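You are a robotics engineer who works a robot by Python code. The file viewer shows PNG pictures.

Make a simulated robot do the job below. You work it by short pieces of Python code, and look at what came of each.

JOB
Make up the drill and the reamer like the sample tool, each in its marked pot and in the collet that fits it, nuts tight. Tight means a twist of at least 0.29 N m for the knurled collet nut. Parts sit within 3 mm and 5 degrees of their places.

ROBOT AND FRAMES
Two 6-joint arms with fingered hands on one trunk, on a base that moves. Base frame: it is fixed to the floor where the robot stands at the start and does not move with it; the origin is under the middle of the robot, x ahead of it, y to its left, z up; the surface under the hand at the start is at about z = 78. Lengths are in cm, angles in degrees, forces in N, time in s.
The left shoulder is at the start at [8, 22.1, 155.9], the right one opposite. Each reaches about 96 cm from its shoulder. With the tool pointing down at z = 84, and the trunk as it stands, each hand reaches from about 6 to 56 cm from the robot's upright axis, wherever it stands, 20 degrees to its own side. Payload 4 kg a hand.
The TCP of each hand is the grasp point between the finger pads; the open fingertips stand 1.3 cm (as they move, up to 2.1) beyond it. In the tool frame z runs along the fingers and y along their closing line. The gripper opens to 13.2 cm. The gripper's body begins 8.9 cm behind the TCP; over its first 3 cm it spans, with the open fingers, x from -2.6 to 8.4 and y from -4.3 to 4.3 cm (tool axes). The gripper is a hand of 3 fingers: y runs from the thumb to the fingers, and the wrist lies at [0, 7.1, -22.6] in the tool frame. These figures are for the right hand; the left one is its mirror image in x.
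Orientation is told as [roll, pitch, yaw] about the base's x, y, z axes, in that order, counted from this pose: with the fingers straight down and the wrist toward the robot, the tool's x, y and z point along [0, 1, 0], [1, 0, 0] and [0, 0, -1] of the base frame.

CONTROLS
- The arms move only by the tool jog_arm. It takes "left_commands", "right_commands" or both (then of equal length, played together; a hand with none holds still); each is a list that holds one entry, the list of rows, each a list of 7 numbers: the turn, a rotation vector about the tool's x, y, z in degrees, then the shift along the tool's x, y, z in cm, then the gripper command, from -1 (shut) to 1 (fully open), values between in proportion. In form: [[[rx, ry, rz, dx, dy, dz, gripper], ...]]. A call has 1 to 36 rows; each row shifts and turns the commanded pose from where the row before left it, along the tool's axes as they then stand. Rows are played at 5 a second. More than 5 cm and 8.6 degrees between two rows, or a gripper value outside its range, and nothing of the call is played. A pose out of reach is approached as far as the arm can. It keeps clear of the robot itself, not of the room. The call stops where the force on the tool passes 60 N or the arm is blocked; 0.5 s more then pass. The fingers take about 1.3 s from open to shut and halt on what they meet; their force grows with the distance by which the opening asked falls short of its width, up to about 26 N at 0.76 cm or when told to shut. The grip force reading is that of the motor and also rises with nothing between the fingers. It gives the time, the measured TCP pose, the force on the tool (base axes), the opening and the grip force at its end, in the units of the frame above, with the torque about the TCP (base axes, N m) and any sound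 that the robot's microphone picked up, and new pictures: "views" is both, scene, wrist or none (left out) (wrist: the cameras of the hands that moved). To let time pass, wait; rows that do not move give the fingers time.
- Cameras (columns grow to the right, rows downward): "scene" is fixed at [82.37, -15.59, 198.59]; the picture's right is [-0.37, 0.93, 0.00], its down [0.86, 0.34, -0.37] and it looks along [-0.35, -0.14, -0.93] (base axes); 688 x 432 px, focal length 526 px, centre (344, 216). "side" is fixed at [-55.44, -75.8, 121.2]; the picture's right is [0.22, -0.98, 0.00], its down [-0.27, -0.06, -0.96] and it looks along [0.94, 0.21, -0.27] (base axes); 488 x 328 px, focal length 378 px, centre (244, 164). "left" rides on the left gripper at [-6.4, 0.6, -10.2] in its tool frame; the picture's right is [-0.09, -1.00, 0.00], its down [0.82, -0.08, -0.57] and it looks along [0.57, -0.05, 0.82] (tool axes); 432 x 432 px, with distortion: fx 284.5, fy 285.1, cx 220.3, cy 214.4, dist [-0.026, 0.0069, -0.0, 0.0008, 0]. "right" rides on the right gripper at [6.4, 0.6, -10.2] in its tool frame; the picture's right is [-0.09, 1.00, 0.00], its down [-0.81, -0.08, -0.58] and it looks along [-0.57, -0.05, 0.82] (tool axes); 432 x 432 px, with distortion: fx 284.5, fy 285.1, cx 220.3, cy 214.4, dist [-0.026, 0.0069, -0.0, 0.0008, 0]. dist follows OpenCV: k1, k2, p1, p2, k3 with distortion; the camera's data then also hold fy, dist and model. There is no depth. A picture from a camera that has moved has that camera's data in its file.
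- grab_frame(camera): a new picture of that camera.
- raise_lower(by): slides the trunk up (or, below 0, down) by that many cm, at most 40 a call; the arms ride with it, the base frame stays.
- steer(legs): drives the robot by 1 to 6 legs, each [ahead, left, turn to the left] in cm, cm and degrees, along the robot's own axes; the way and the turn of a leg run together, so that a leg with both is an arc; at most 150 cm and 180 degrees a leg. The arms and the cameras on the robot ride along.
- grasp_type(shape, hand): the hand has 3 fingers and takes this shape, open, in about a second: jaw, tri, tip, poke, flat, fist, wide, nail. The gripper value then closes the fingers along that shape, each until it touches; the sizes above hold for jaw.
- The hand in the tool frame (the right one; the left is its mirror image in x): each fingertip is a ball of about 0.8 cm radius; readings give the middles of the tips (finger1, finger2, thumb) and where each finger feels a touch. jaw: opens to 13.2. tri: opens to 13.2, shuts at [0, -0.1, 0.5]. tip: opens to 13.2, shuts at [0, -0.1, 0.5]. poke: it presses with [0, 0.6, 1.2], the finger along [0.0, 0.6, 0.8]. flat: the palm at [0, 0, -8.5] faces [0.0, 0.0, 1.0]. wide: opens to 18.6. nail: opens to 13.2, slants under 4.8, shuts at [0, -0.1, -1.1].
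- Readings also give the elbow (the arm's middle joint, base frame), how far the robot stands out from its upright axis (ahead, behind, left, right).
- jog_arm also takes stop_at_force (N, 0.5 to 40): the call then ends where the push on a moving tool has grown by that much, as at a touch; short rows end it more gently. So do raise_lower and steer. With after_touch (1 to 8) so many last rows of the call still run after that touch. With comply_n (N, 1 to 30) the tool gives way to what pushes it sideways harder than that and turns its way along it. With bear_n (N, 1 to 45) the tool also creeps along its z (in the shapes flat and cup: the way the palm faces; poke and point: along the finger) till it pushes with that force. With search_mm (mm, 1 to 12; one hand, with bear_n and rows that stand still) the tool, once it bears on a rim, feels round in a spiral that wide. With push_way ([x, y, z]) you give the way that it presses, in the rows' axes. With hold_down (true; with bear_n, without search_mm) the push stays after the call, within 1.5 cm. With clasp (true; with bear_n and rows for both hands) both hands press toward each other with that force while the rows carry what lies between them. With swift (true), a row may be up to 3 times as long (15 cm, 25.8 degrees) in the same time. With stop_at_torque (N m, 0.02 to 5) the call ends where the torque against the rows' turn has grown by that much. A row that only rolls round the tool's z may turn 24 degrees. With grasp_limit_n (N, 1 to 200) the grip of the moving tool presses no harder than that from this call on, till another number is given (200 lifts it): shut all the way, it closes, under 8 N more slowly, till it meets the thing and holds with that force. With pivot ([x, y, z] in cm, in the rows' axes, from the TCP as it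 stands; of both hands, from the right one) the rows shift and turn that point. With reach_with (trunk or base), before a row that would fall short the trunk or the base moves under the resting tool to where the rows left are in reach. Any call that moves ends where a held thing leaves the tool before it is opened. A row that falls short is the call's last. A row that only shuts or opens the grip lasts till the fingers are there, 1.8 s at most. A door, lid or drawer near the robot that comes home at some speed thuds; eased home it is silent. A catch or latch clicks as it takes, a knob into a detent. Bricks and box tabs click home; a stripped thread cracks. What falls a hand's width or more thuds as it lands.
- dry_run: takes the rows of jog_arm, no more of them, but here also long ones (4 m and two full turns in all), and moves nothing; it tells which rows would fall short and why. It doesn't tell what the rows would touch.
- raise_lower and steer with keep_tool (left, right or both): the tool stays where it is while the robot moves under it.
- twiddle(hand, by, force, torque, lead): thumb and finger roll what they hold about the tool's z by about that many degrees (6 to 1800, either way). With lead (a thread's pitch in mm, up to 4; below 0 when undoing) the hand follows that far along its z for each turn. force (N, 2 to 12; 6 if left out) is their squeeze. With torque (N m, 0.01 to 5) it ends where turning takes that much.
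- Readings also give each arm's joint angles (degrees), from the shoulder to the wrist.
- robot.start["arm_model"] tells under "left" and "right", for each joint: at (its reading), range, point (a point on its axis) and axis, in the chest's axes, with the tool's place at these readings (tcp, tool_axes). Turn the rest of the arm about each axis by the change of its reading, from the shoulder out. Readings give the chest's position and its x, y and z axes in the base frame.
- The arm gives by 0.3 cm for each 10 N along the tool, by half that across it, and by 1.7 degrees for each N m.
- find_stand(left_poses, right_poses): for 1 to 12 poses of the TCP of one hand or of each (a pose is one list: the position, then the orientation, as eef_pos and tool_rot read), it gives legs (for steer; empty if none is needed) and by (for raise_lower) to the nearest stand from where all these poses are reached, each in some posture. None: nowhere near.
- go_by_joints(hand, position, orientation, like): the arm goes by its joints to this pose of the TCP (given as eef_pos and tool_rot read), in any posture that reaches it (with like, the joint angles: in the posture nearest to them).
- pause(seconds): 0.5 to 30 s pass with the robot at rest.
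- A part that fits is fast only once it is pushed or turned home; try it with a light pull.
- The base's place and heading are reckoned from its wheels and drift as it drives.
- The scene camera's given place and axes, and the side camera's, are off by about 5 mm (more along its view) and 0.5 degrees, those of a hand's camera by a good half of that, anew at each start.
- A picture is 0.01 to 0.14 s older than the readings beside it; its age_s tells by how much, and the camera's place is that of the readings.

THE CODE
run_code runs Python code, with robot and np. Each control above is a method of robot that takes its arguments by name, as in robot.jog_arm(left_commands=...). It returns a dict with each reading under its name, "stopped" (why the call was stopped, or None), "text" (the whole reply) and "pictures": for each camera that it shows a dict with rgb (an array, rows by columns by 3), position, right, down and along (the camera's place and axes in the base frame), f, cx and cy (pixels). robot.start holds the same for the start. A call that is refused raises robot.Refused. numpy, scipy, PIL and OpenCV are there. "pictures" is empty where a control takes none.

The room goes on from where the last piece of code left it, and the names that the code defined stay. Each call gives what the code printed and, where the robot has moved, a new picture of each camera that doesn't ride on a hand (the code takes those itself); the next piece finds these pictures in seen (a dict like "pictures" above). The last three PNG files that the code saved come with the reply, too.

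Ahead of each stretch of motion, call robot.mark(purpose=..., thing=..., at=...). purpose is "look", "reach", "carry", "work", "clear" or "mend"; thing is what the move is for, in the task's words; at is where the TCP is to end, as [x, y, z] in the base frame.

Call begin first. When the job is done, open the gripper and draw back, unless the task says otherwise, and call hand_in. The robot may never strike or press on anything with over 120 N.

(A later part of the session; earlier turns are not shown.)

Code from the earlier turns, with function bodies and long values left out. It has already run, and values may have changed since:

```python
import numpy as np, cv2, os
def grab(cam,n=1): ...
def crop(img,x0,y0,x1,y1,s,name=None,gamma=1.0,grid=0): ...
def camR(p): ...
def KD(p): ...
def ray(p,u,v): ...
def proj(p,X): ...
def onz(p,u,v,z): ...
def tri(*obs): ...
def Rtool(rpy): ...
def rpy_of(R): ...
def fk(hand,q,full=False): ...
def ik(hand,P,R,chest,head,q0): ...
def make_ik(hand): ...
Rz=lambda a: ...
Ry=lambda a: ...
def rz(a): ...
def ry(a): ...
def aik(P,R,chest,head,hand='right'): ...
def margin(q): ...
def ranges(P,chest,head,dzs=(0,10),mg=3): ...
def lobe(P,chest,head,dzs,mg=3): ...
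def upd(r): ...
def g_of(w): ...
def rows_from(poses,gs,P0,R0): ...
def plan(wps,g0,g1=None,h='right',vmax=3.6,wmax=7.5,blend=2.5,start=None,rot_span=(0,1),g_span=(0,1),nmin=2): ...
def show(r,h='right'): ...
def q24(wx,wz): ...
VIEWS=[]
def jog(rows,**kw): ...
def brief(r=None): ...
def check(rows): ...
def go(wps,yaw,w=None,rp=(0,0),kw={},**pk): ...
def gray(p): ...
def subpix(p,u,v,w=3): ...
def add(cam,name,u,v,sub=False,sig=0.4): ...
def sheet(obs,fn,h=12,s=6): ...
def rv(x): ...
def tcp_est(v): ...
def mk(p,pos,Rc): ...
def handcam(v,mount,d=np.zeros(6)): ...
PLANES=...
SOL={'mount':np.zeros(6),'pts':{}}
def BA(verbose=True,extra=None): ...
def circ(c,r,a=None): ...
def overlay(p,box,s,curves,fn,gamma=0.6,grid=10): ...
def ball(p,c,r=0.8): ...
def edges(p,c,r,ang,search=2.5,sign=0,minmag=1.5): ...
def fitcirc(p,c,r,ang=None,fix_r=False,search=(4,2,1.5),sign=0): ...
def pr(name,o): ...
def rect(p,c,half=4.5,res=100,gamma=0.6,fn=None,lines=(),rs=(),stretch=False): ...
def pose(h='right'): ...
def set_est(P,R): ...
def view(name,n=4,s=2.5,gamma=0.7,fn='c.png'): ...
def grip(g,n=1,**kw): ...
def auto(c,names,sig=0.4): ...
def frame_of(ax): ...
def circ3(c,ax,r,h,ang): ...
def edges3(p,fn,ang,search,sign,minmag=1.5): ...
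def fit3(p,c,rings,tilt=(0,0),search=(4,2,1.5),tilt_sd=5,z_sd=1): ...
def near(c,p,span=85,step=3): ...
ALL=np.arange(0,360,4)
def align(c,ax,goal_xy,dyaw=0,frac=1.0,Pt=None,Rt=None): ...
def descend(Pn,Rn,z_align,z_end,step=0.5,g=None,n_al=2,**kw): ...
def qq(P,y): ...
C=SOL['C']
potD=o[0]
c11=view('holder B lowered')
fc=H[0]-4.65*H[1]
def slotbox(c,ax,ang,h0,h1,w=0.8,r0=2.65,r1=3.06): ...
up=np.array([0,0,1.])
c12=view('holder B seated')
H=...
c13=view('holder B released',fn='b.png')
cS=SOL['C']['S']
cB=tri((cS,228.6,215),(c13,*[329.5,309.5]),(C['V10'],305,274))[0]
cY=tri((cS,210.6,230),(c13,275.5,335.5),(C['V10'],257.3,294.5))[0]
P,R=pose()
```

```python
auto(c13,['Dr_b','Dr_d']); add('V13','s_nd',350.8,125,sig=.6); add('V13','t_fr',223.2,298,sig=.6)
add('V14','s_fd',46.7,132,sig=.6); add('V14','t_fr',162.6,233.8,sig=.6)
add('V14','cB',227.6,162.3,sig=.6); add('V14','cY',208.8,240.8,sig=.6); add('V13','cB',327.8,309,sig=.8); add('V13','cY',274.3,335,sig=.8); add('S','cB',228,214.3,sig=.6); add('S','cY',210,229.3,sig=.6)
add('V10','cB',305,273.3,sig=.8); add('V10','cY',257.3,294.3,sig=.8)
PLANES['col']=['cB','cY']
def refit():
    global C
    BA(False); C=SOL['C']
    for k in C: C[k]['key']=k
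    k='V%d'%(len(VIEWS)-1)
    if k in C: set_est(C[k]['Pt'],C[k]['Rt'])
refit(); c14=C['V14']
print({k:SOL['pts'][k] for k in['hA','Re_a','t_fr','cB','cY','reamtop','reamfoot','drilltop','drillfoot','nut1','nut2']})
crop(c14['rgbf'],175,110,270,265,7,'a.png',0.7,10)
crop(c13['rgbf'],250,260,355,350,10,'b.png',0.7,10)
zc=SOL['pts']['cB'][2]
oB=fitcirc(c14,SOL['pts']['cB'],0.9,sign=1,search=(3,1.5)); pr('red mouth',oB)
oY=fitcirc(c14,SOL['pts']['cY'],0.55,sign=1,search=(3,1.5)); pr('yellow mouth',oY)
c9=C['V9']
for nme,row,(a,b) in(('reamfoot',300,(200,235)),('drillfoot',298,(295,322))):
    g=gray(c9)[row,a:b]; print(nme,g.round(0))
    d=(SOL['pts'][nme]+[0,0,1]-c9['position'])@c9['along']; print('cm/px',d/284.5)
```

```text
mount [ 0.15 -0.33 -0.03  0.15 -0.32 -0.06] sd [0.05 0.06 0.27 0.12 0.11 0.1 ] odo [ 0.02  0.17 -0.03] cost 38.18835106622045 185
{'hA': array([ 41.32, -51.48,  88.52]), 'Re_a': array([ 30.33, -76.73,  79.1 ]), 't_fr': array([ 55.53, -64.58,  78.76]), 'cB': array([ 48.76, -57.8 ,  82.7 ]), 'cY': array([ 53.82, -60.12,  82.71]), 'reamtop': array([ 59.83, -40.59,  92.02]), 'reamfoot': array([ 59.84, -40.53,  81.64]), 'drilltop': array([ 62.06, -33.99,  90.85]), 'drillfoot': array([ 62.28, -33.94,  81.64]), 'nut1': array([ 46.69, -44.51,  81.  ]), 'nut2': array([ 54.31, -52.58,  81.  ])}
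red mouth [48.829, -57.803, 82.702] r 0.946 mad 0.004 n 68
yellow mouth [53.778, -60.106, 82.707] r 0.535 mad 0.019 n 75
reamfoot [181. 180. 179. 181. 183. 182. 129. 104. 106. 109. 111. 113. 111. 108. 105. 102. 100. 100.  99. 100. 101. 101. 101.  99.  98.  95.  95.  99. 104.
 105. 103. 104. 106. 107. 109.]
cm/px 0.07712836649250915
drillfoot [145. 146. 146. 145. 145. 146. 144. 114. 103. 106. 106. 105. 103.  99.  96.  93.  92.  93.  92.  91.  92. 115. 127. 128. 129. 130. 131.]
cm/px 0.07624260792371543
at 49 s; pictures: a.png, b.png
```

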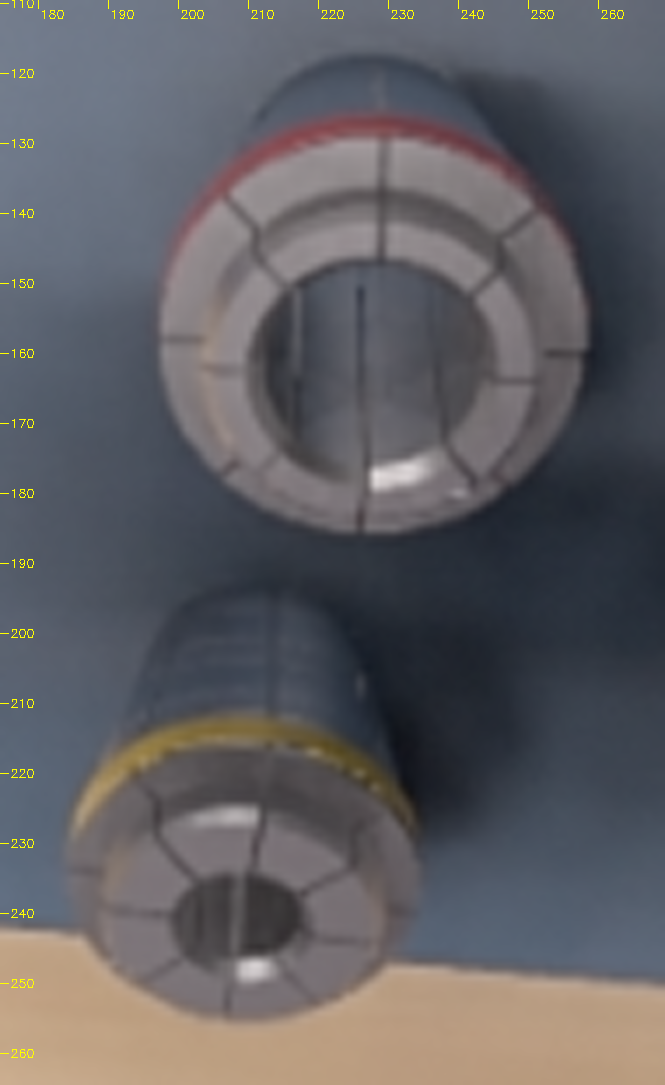

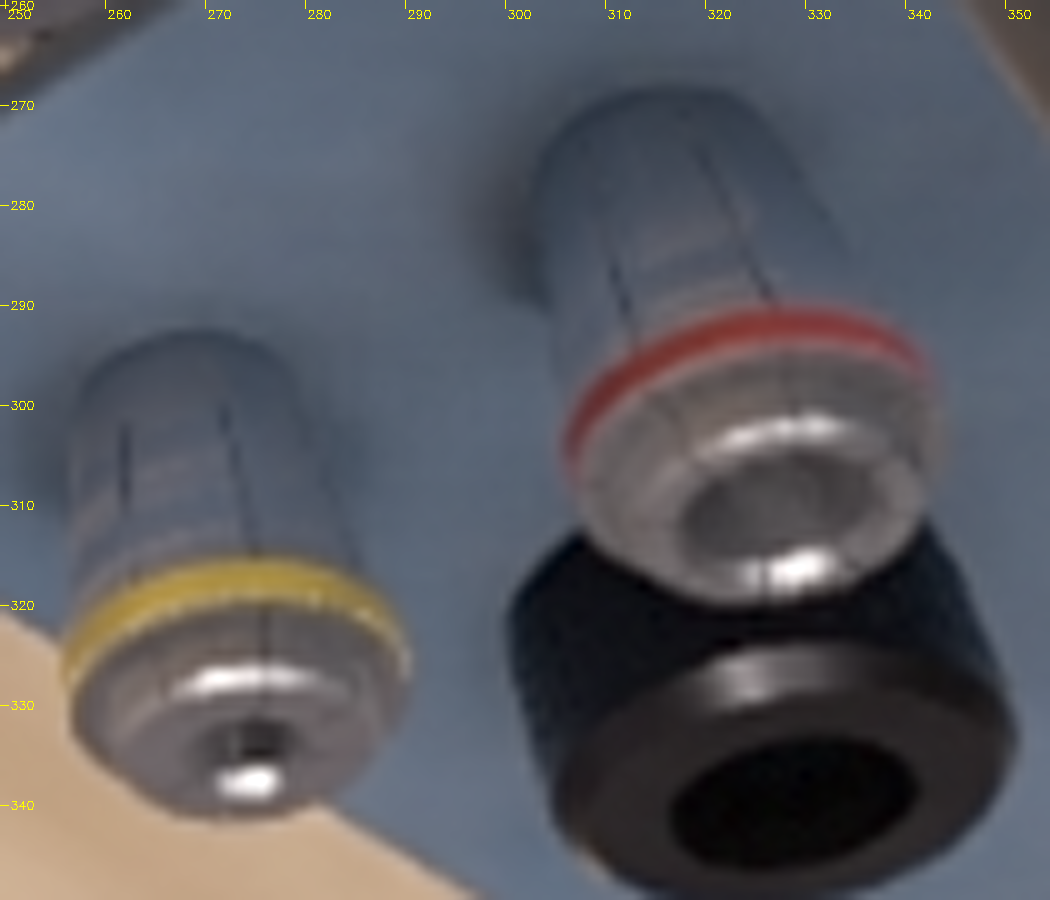

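```python
c13=C['V13']
cB=oB[0].copy(); 
prof=[(0.95,0),(1.25,0),(1.3,-0.3),(1.65,-0.6),(1.65,-1.0),(1.2,-4.0)]
a=overlay(c14,(175,110,270,265),7,[circ(cB+[0,0,h],r) for r,h in prof]+[circ(np.array([53.83,-60.1,82.7+h]),r) for r,h in prof[1:]],'a.png',gamma=0.7)
b=overlay(c13,(250,260,355,350),10,[circ(cB+[0,0,h],r) for r,h in prof]+[circ(np.array([53.83,-60.1,82.7+h]),r) for r,h in prof[1:]],'b.png',gamma=0.7)
```

```text
at 49 s; pictures: a.png, b.png
```

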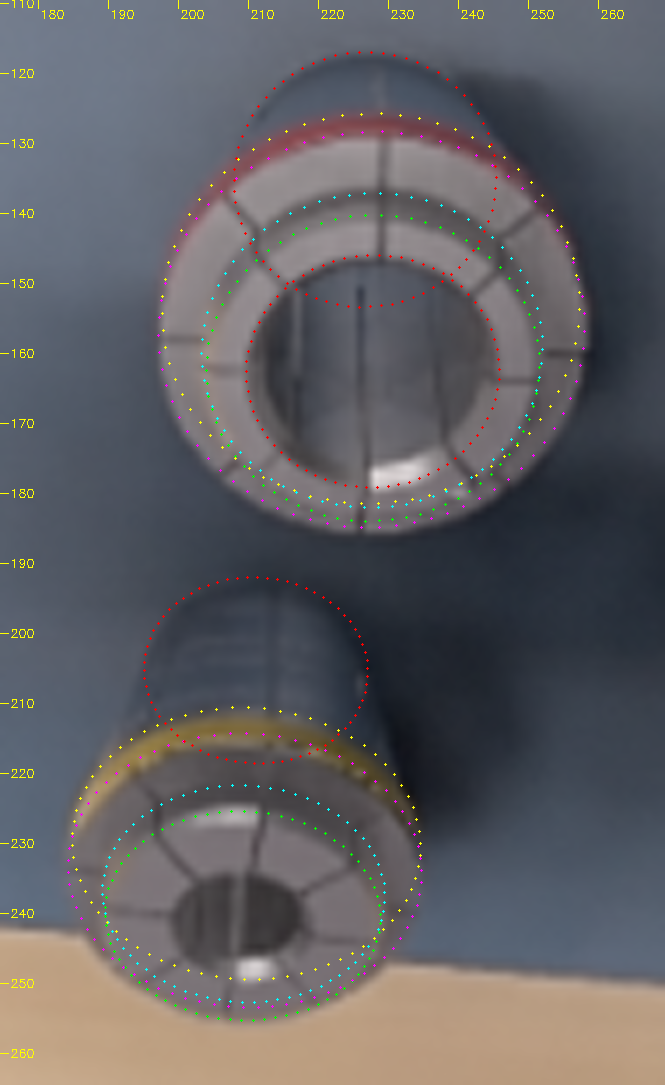

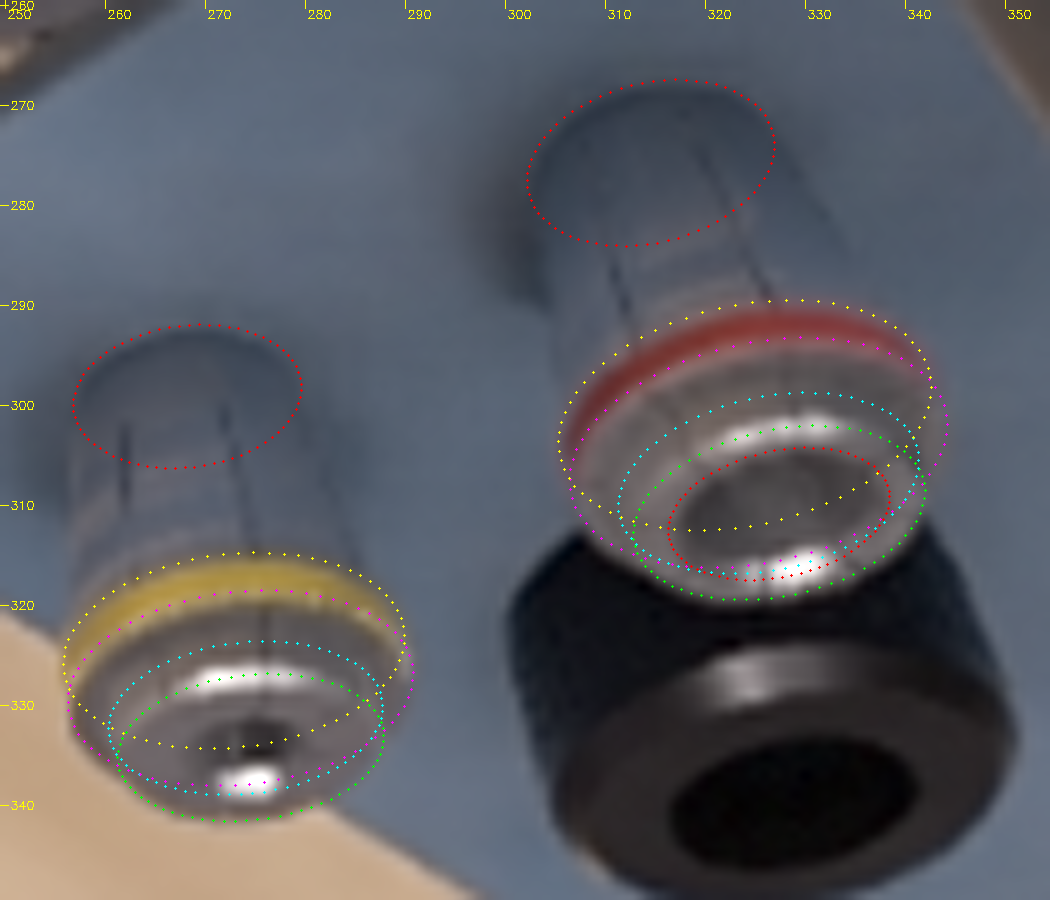

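```python
tgt=cB-Rtool([0,0,82])@[-0.05,0.16,0]; tgt[2]=82.2
go([[tgt[0],tgt[1],84.8],tgt],82,vmax=1.5,blend=0.8)
grip(-1,2,grasp_limit_n=14)
c15=view('red collet gripped')
def fitcollet(c,guess,rm):
    nr=near(guess,c,60,4)
    return fit3(c,guess,[(rm,0,ALL,1),(1.24,0,near(guess,c,55,4)+180,0),(1.17,-3.97,near(guess,c,45,4),0)],search=(3,2,1.5))
K=fitcollet(c15,cB,0.946); print('in tool',c15['Rt'].T@(K[0]-c15['Pt']))
overlay(c15,(170,120,290,260),7,K[2],'a.png',gamma=0.7)
```

```text
t 50.0 stop None P [48.67, -57.94, 82.25] rot [-0.1, 0.1, 82.1] F [0.3, -0.4, -0.2] T [0.02, 0.04, 0.03] open 5.46 grip 0.0
   tips [[1.21, 3.68, 0.49], [-1.17, 3.65, 0.65], [-0.01, -3.53, 0.39]] q [10.6, 10.0, 0.0, 61.0, -42.0, -73.7, -79.3] chest [1.06, -21.32, 155.96]
    right joints allow a turn about the tool's z of : [270.0, -70.0]
t 52.0 stop None P [48.67, -57.94, 82.21] rot [-0.1, 0.1, 82.1] F [0.1, 0.4, 0.0] T [0.0, -0.04, -0.02] open 2.44 grip 9.4
   tips [[1.17, 1.92, 0.51], [-1.17, 1.92, 0.51], [-0.02, -2.15, 0.35]] q [10.6, 10.0, 0.0, 60.9, -42.1, -73.6, -79.2] chest [1.06, -21.33, 155.96]
    right_mean force : [-0.07, 0.26, -0.11]
    right_touch : [[0.8, 1.38, 0.4], [-0.82, 1.38, 0.53], [0.11, -1.37, 0.26]]
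    right joints allow a turn about the tool's z of : [270.0, -70.0]
V15 red collet gripped TCP [ 48.66 -57.89  82.18] [-0.1   0.06 82.14]
   fit3 c [ 48.75 -57.77  82.85] tilt deg [1.29 1.34] mad px 0.10 [74, 25, 20]
in tool [-0.08  0.13 -0.68]
at 52 s; pictures: scene, side, c.png, a.png
```

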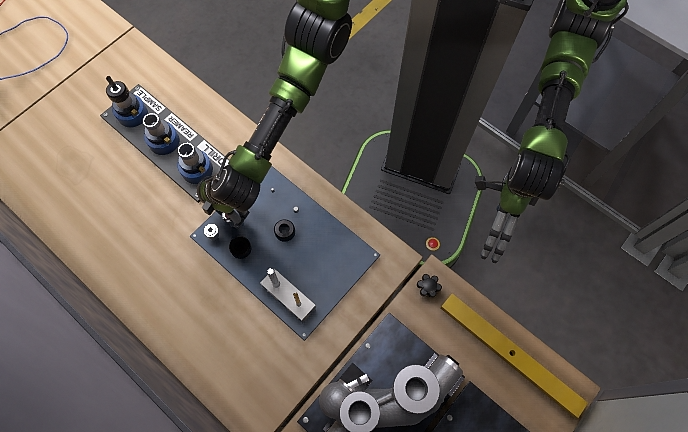

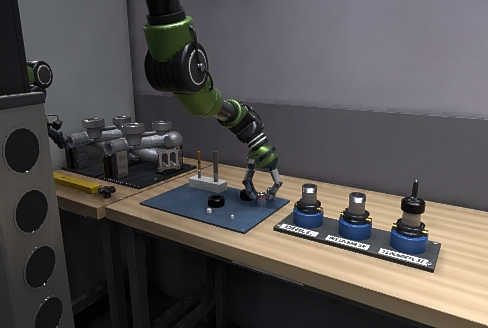

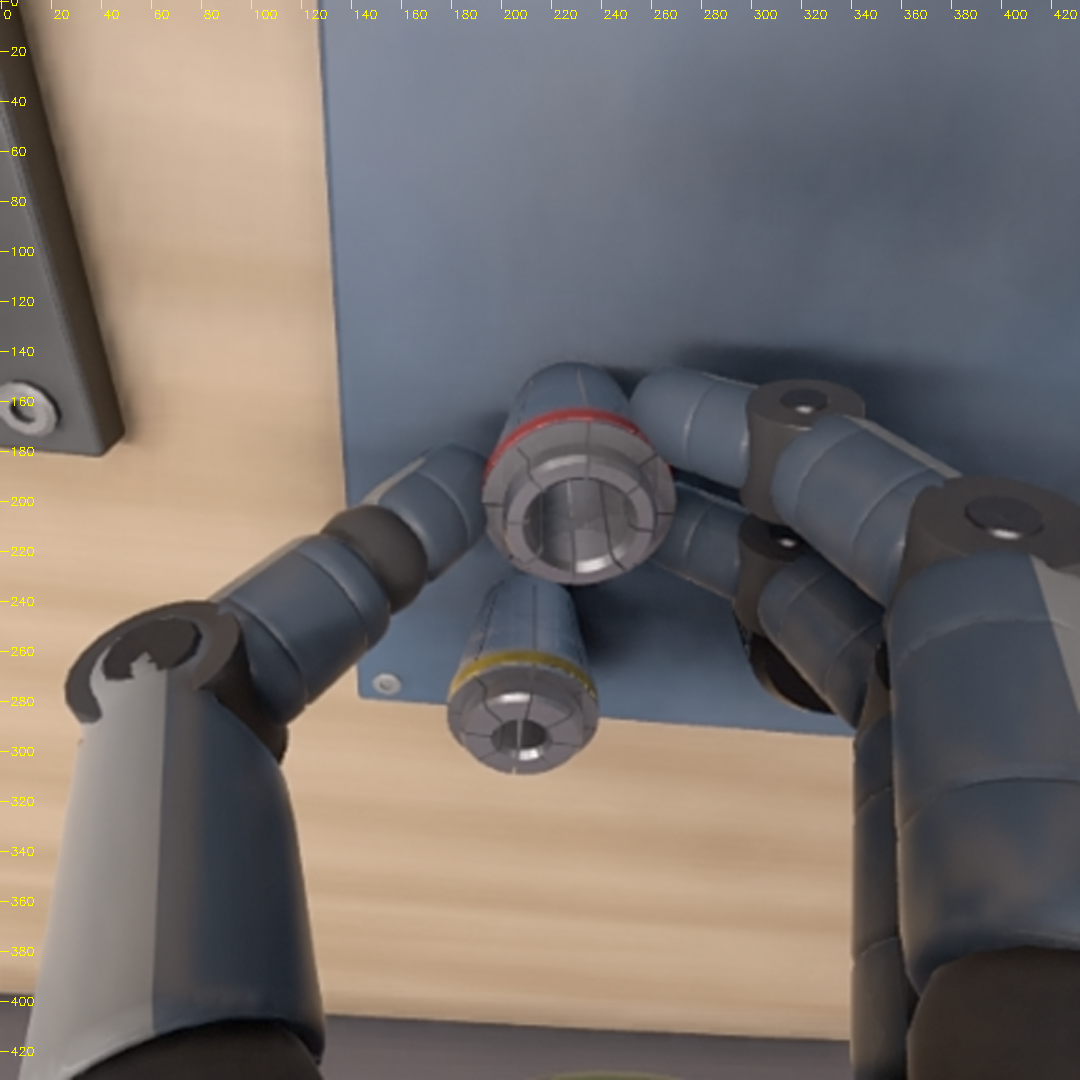

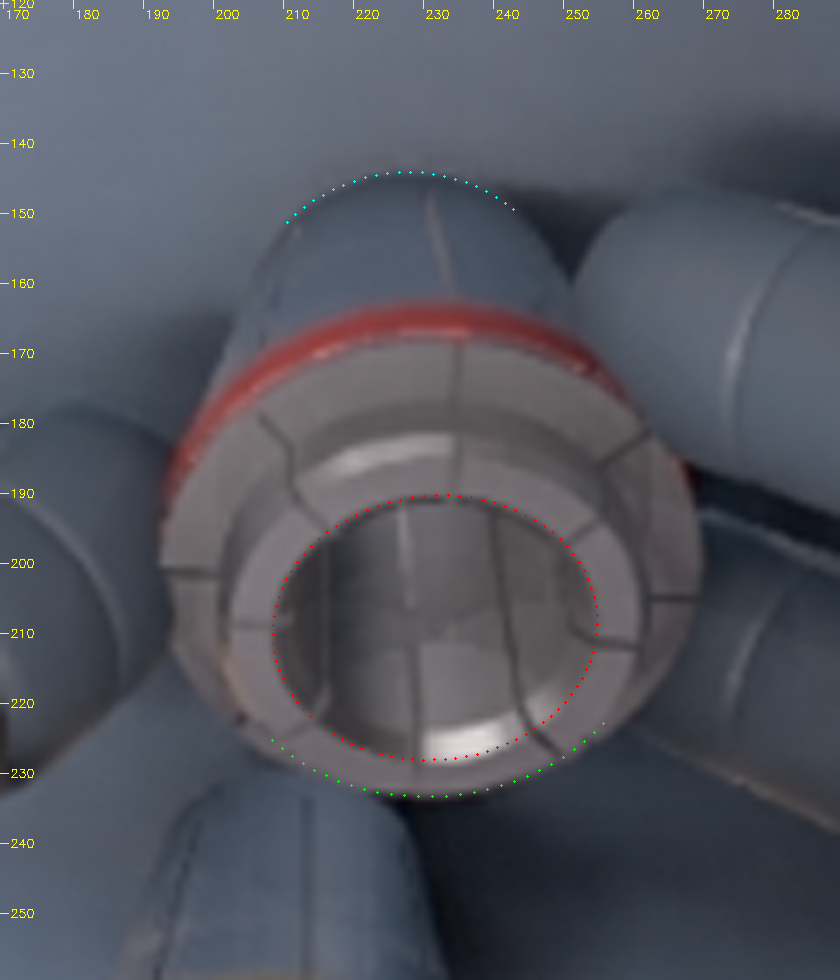

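```python
c7=C['V7']; HR=fit3(c7,[35.33,-83.83,89.3],[(1.64,0,ALL,1),(3.16,-4.65,np.arange(95,225,3),0)])
HD=fit3(C['V13'],[39.52,-72.08,89.2],[(1.64,0,ALL,1),(3.16,-4.65,np.r_[np.arange(150,231,3),np.arange(272,300,3)],0)])
hR=HR[0].copy(); hD=HD[0].copy()
robot.mark(purpose='carry',thing='red collet into the holder in the REAMER pot',at=[35.3,-83.95,90.5])
P,R=pose(); t=hR-Rtool([0,0,76])@[-0.08,0.13,0]
go([[P[0],P[1],86.5],[46,-63,94.6],[36.5,-81.5,94.6],[t[0],t[1],93.8]],76,vmax=3.0,blend=2.5,rot_span=(0.15,0.9))
c16=view('red collet over holder')
K=fitcollet(c16,c16['Pt']+c16['Rt']@[-0.08,0.13,-0.66],0.946); print('in tool',c16['Rt'].T@(K[0]-c16['Pt']),'bottom',K[0]-4*K[1])
o=fitcirc(c16,hR,1.64,ang=near(hR,c16,95),sign=1,search=(3,1.5),fix_r=True); pr('holder',o)
overlay(c16,(170,100,290,250),7,K[2]+[circ(o[0],1.64)],'a.png',gamma=0.7)
```

```text
fit3 c [ 35.34 -83.89  89.34] tilt deg [-0.    0.02] mad px 0.09 [90, 39]
   fit3 c [ 39.52 -72.11  89.31] tilt deg [-0.02 -0.2 ] mad px 0.09 [90, 36]
t 55.6 stop None P [35.12, -84.07, 93.74] rot [0.0, -0.1, 75.8] F [0.3, 1.0, -1.0] T [0.0, 0.0, 0.01] open 2.39 grip 13.7
   tips [[1.22, 1.95, 0.49], [-1.17, 1.92, 0.51], [0.06, -2.01, 0.33]] q [50.6, 9.0, 0.0, 82.3, -33.6, -68.6, -120.2] chest [1.05, -21.31, 155.69]
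    right_touch : [[0.7, 1.4, 0.43], [-0.89, 1.33, 0.55], [0.13, -1.36, 0.31]]
    right joints allow a turn about the tool's z of : [90.0, -40.0]
V16 red collet over holder TCP [ 35.11 -84.08  93.72] [ 0.01 -0.12 75.79]
   fit3 c [ 35.28 -83.98  94.38] tilt deg [2.3  1.32] mad px 0.10 [77, 26, 23]
in tool [-0.14  0.14 -0.65] bottom [ 35.11 -84.08  90.38]
holder [35.342, -83.828, 89.341] r 1.640 mad 0.006 n 57
at 56 s; pictures: scene, side, c.png, a.png
```

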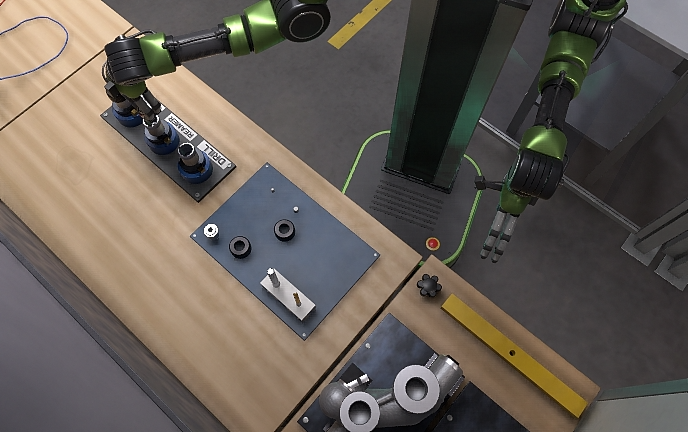

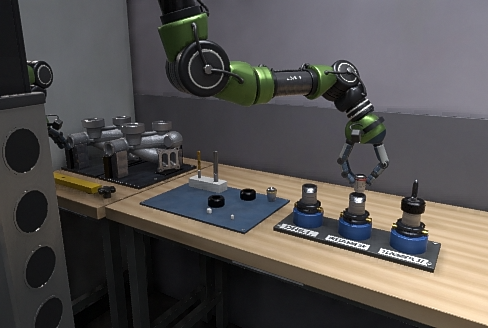

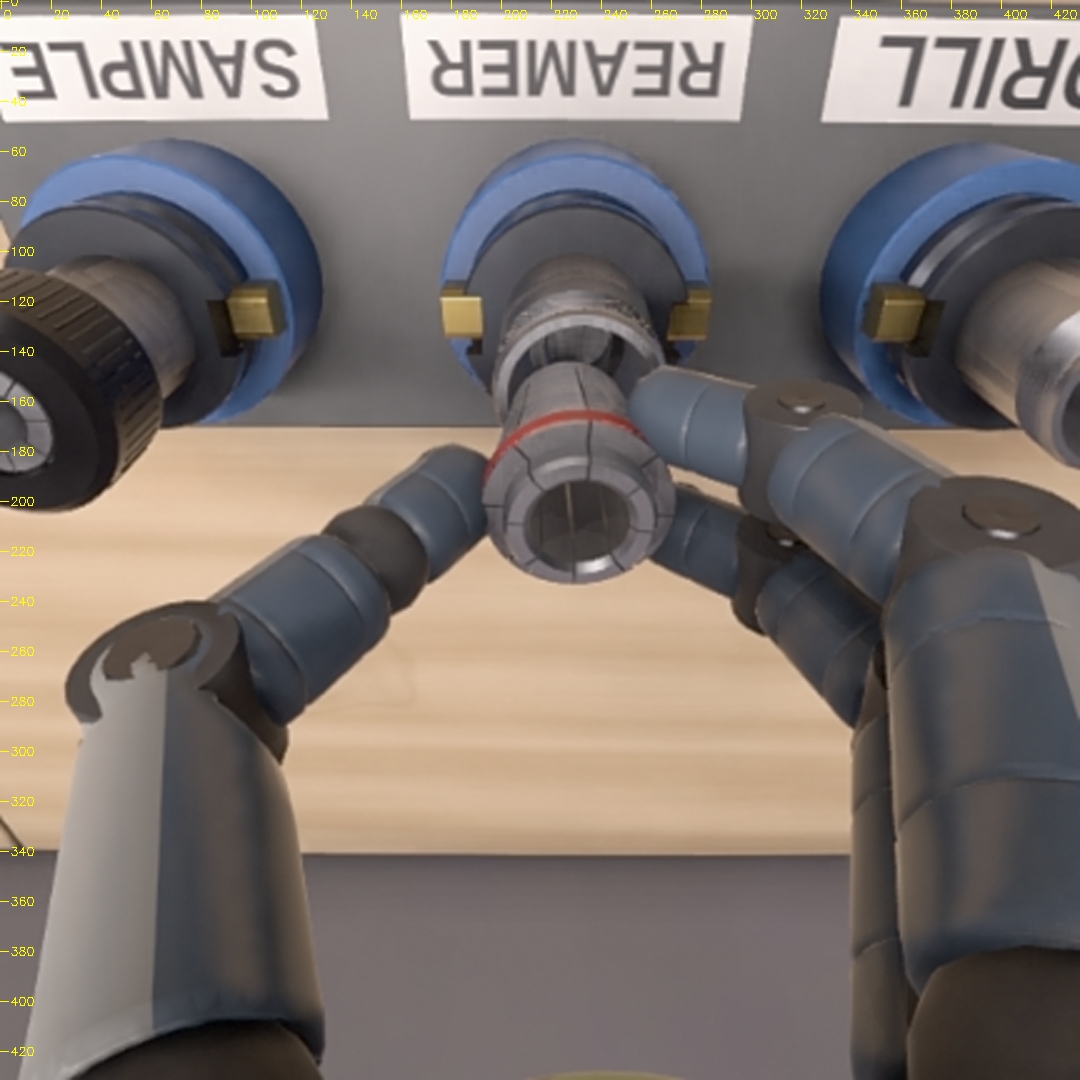

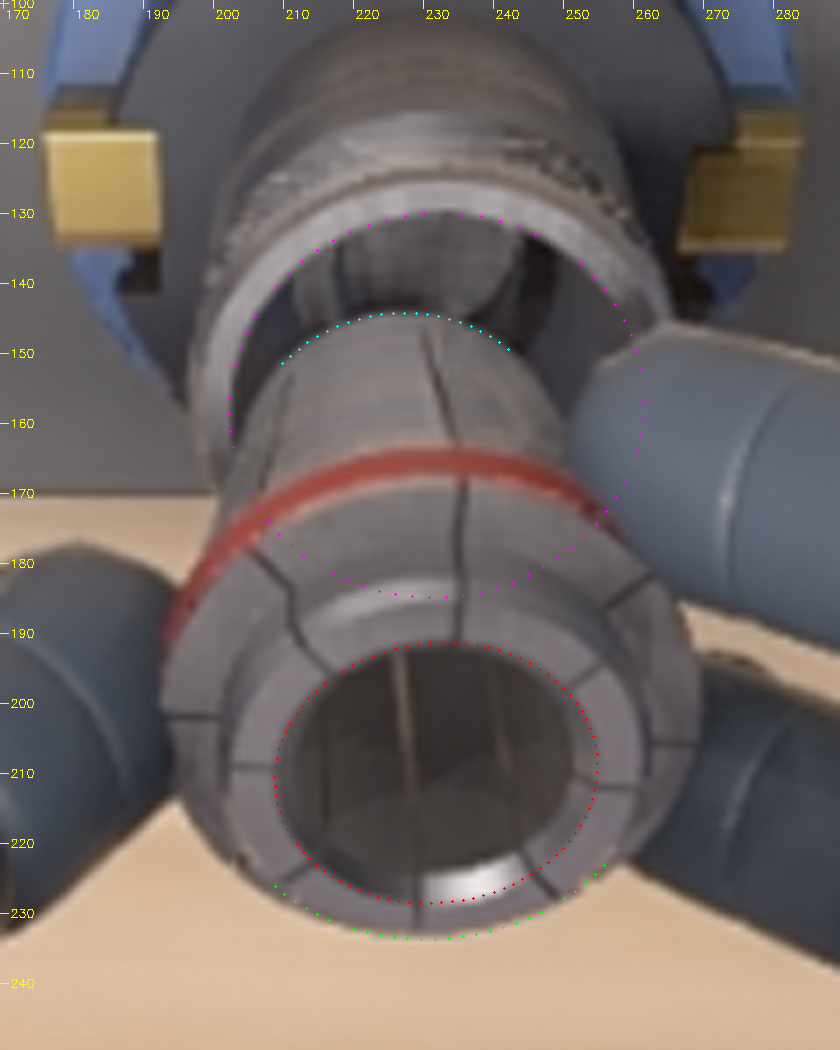

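```python
mid=K[0]-2*K[1]
Pn,Rn=align(mid,K[1],o[0],frac=0.6); print(Pn,rpy_of(Rn))
descend(Pn,Rn,93.1,90.62,step=0.5,stop_at_force=3)
c17=view('red collet lowered',fn='b.png')
K=fitcollet(c17,c17['Pt']+c17['Rt']@[-0.12,0.13,-0.66],0.946)
```

```text
[ 35.23 -83.9   93.72] [-1.14 -1.23 75.8 ]
t 57.8 stop stopped in row 7 (right hand): the force on the tool changed by as much as was asked; the commanded pose now lies on the row's line, as far along as the tool got P [35.27, -84.04, 90.86] rot [-1.1, -1.2, 75.8] F [0.3, 0.1, 0.7] T [0.06, -0.06, -0.02] open 2.39 grip 13.7
   tips [[1.22, 1.95, 0.49], [-1.17, 1.92, 0.51], [0.06, -2.01, 0.33]] q [51.1, 9.4, 0.0, 77.3, -33.2, -64.2, -117.7] chest [1.06, -21.3, 155.69]
    right_touch : [[0.8, 1.38, 0.37], [-0.95, 1.5, 0.56], [-0.01, -1.4, 0.28]]
    right joints allow a turn about the tool's z of : [300.0, -40.0]
    stopped in row 7 (right hand) : the force on the tool changed by as much as was asked; the commanded pose now lies on the row's line, as far along as the tool got
V17 red collet lowered TCP [ 35.31 -84.03  90.88] [-1.1  -1.13 75.82]
   fit3 c [ 35.39 -83.94  91.64] tilt deg [2.55 0.68] mad px 0.18 [79, 26, 21]
at 58 s; pictures: scene, side, b.png
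```

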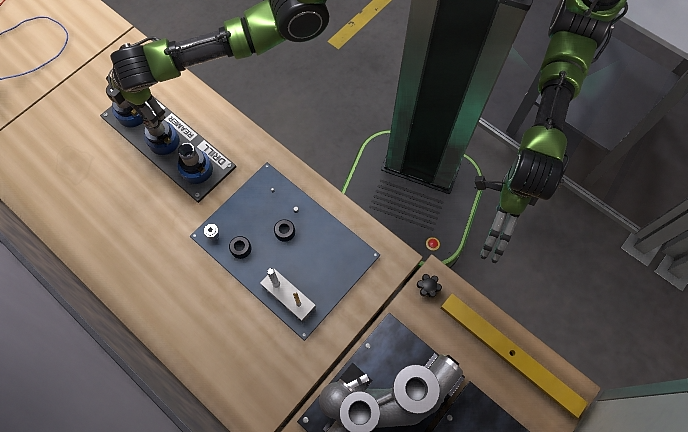

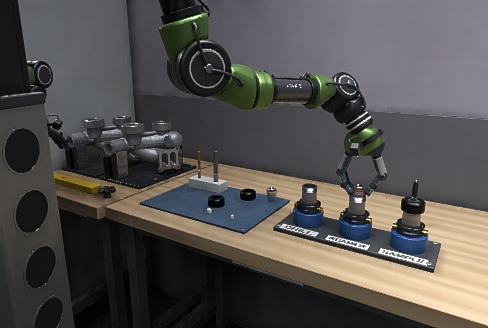

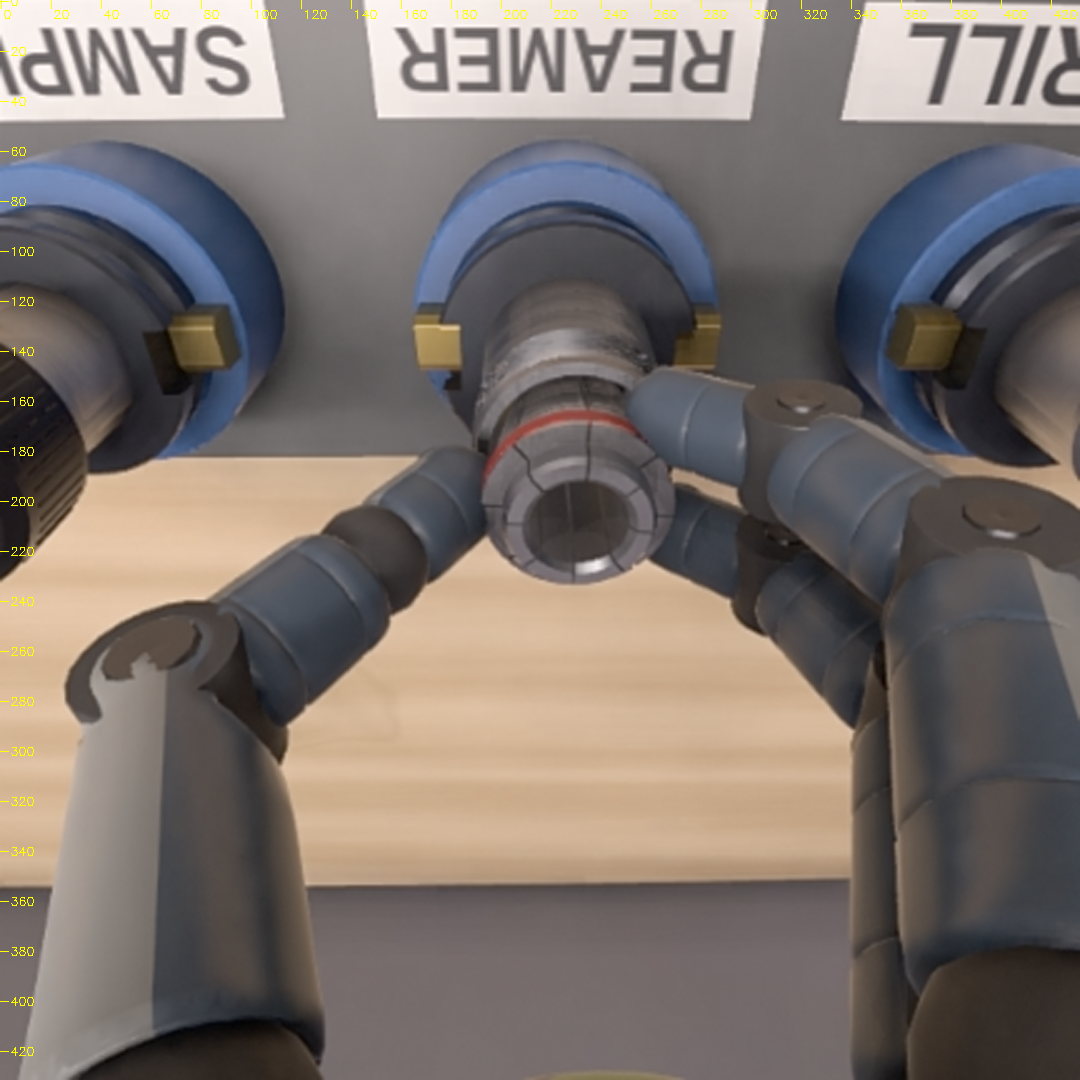

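```python
robot.mark(purpose='clear',thing='red collet in its holder',at=[35.3,-84.0,90.9])
jog([[0,0,0,0,0,0,g_of(3.4)],[0,0,0,0,0,0,g_of(5.4)]]); brief()
c18=view('red collet released')
def fitcollet2(c,guess,rm):
    return fit3(c,guess,[(rm,0,ALL,1),(1.24,0,near(guess,c,55,4)+180,0),(1.655,-0.52,near(guess,c,75,4),0)],search=(4,2,1.5),tilt_sd=2)
K=fitcollet2(c18,[35.34,-83.87,90.35],0.946)
overlay(c18,(170,100,290,250),7,K[2]+[circ(hR,1.88),circ(hR,1.64)],'a.png',gamma=0.7)
```

```text
t 59.4 stop None P [35.26, -83.91, 90.98] rot [-1.1, -1.0, 75.8] F [-0.4, -0.2, 0.1] T [0.01, 0.0, -0.01] open 5.35 grip 0.0
   tips [[1.14, 3.32, 0.51], [-1.13, 3.47, 0.53], [0.02, -3.45, 0.35]] q [50.9, 9.2, 0.0, 77.4, -33.4, -64.2, -117.5] chest [1.03, -21.29, 155.69]
    right_mean force : [0.1, -0.1, 0.25]
    right joints allow a turn about the tool's z of : [300.0, -40.0]
V18 red collet released TCP [ 35.24 -83.85  90.88] [-1.07 -1.01 75.76]
   fit3 c [ 35.35 -83.8   90.44] tilt deg [ 0.03 -0.89] mad px 0.19 [73, 24, 32]
at 59 s; pictures: scene, side, c.png, a.png
```

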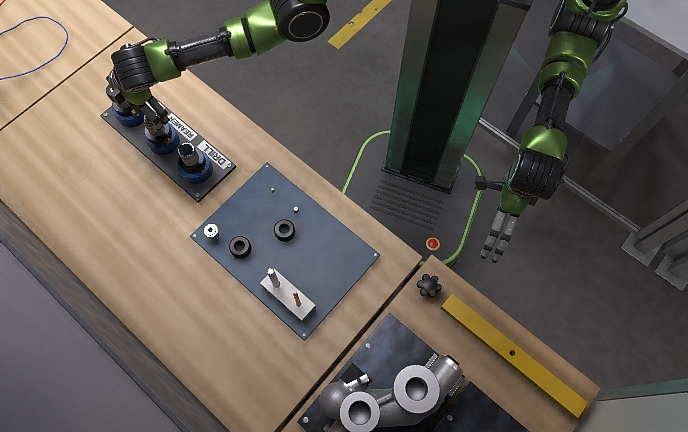

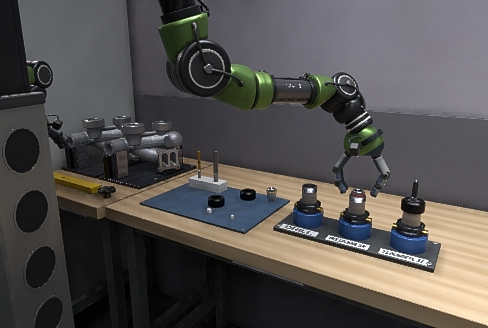

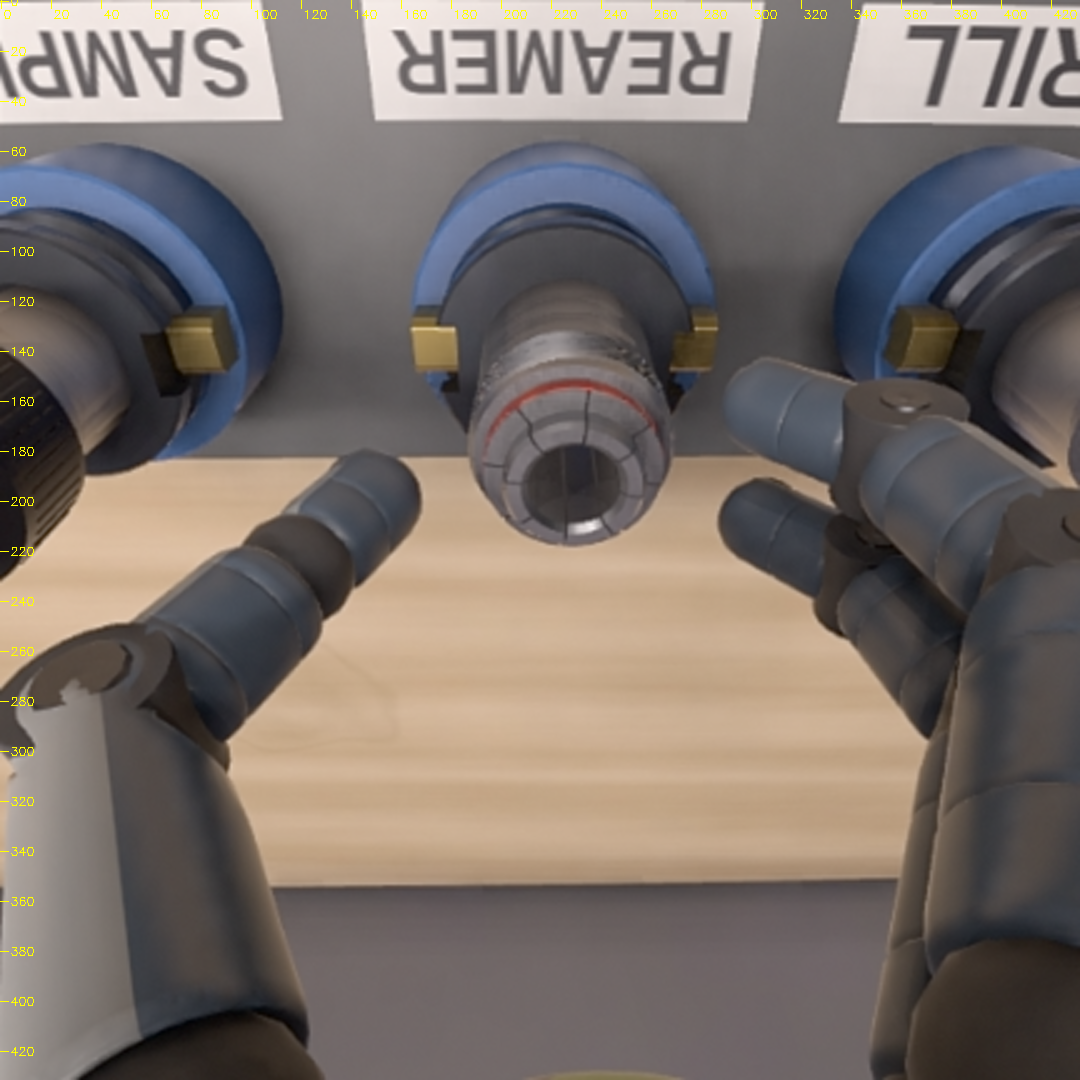

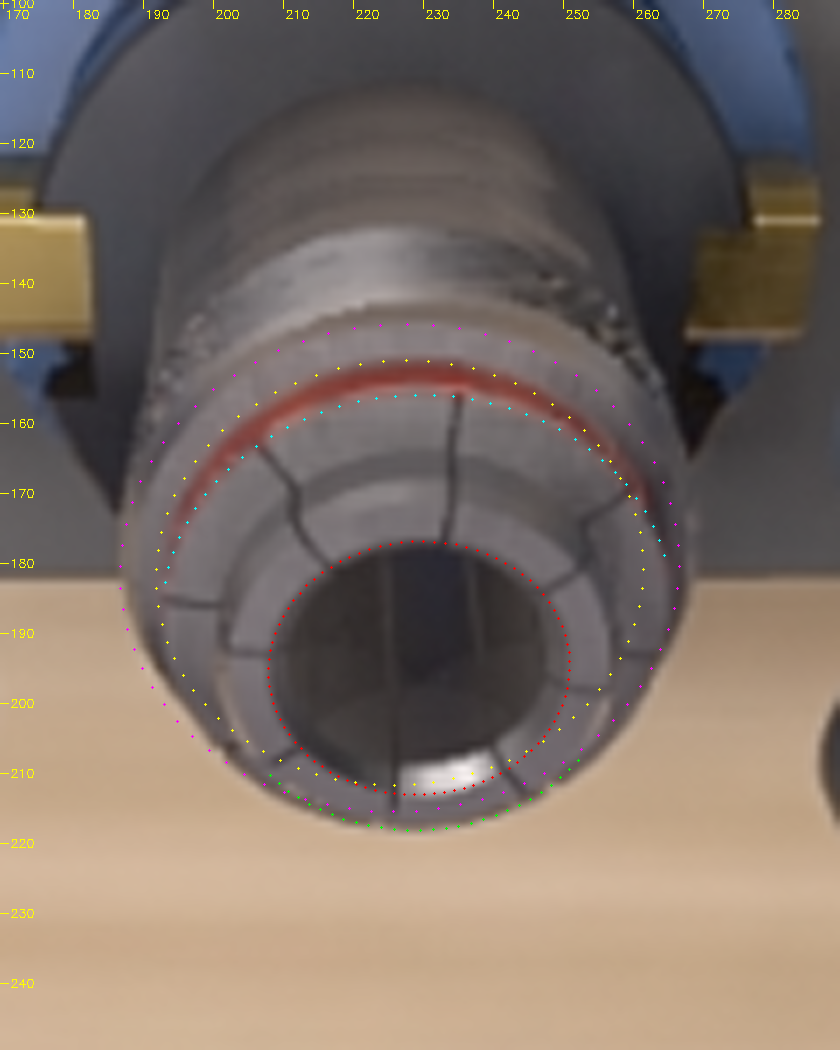

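```python
auto(c18,['Re_b','Re_d','Sa_b','Dr_b']); auto(c16,['Re_a','Re_b','Re_c','Re_d','Sa_a','Sa_b','Dr_a','Dr_b'])
add('V15','s_fd',10.6,163,sig=.7); add('V15','t_fr',154.5,273.3,sig=.6)
refit()
c15=C['V15']; c14=C['V14']
KY=fit3(c15,[53.8,-60.1,82.7],[(1.24,0,ALL,0),(1.655,-0.52,near([53.8,-60.1],c15,75,4),0),(1.655,-0.93,near([53.8,-60.1],c15,75,4),0)],search=(3,2,1.5),tilt_sd=0.3,z_sd=0.05)
pr('mouth',fitcirc(c15,KY[0],0.62,sign=1,search=(2,1.5)))
cY=KY[0]
robot.mark(purpose='reach',thing='yellow collet for the drill',at=[float(cY[0]),float(cY[1]),82.2])
P,R=pose(); t=cY-Rtool([0,0,80])@[-0.08,0.13,0]
go([[P[0],P[1],93.8],[43,-73.5,93.5],[t[0],t[1],87.0],[t[0],t[1],82.25]],80,w=5.4,blend=2.2,rot_span=(0.1,0.7),vmax=2.8)
c19=view('at yellow collet')
K=fit3(c19,cY,[(1.24,0,ALL,0),(1.655,-0.52,near(cY,c19,75,4),0),(1.655,-0.93,near(cY,c19,75,4),0)],search=(4,2,1.5),tilt_sd=0.3,z_sd=0.1); print('in tool',c19['Rt'].T@(K[0]-c19['Pt']))
pr('mouth',fitcirc(c19,K[0],0.62,sign=1,search=(2,1.5)))
```

```text
mount [ 0.16 -0.32 -0.04  0.17 -0.35 -0.06] sd [0.05 0.05 0.26 0.1  0.1  0.09] odo [ 0.05  0.18 -0.05] cost 40.92502112180058 213
   fit3 c [ 53.8  -60.1   82.73] tilt deg [-2.65  0.19] mad px 0.20 [77, 30, 32]
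mouth [53.893, -60.149, 82.73] r 0.628 mad 0.008 n 61
t 63.1 stop None P [53.73, -60.11, 82.42] rot [-0.1, 0.0, 79.8] F [-1.2, -0.1, 0.3] T [0.01, 0.0, 0.0] open 5.4 grip 0.1
   tips [[1.2, 3.48, 0.59], [-1.13, 3.47, 0.53], [-0.04, -3.67, 0.44]] q [12.1, 21.3, 0.0, 45.0, -42.9, -70.7, -75.5] chest [1.04, -21.27, 155.87]
    right joints allow a turn about the tool's z of : [30.0, -70.0]
V19 at yellow collet TCP [ 53.7  -60.14  82.36] [-0.08  0.02 79.79]
   fit3 c [ 53.73 -60.11  82.75] tilt deg [-1.03 -2.82] mad px 0.23 [65, 30, 37]
in tool [-0.02  0.03 -0.38]
mouth [53.734, -60.078, 82.747] r 0.639 mad 0.004 n 65
at 63 s; pictures: scene, side, c.png
```

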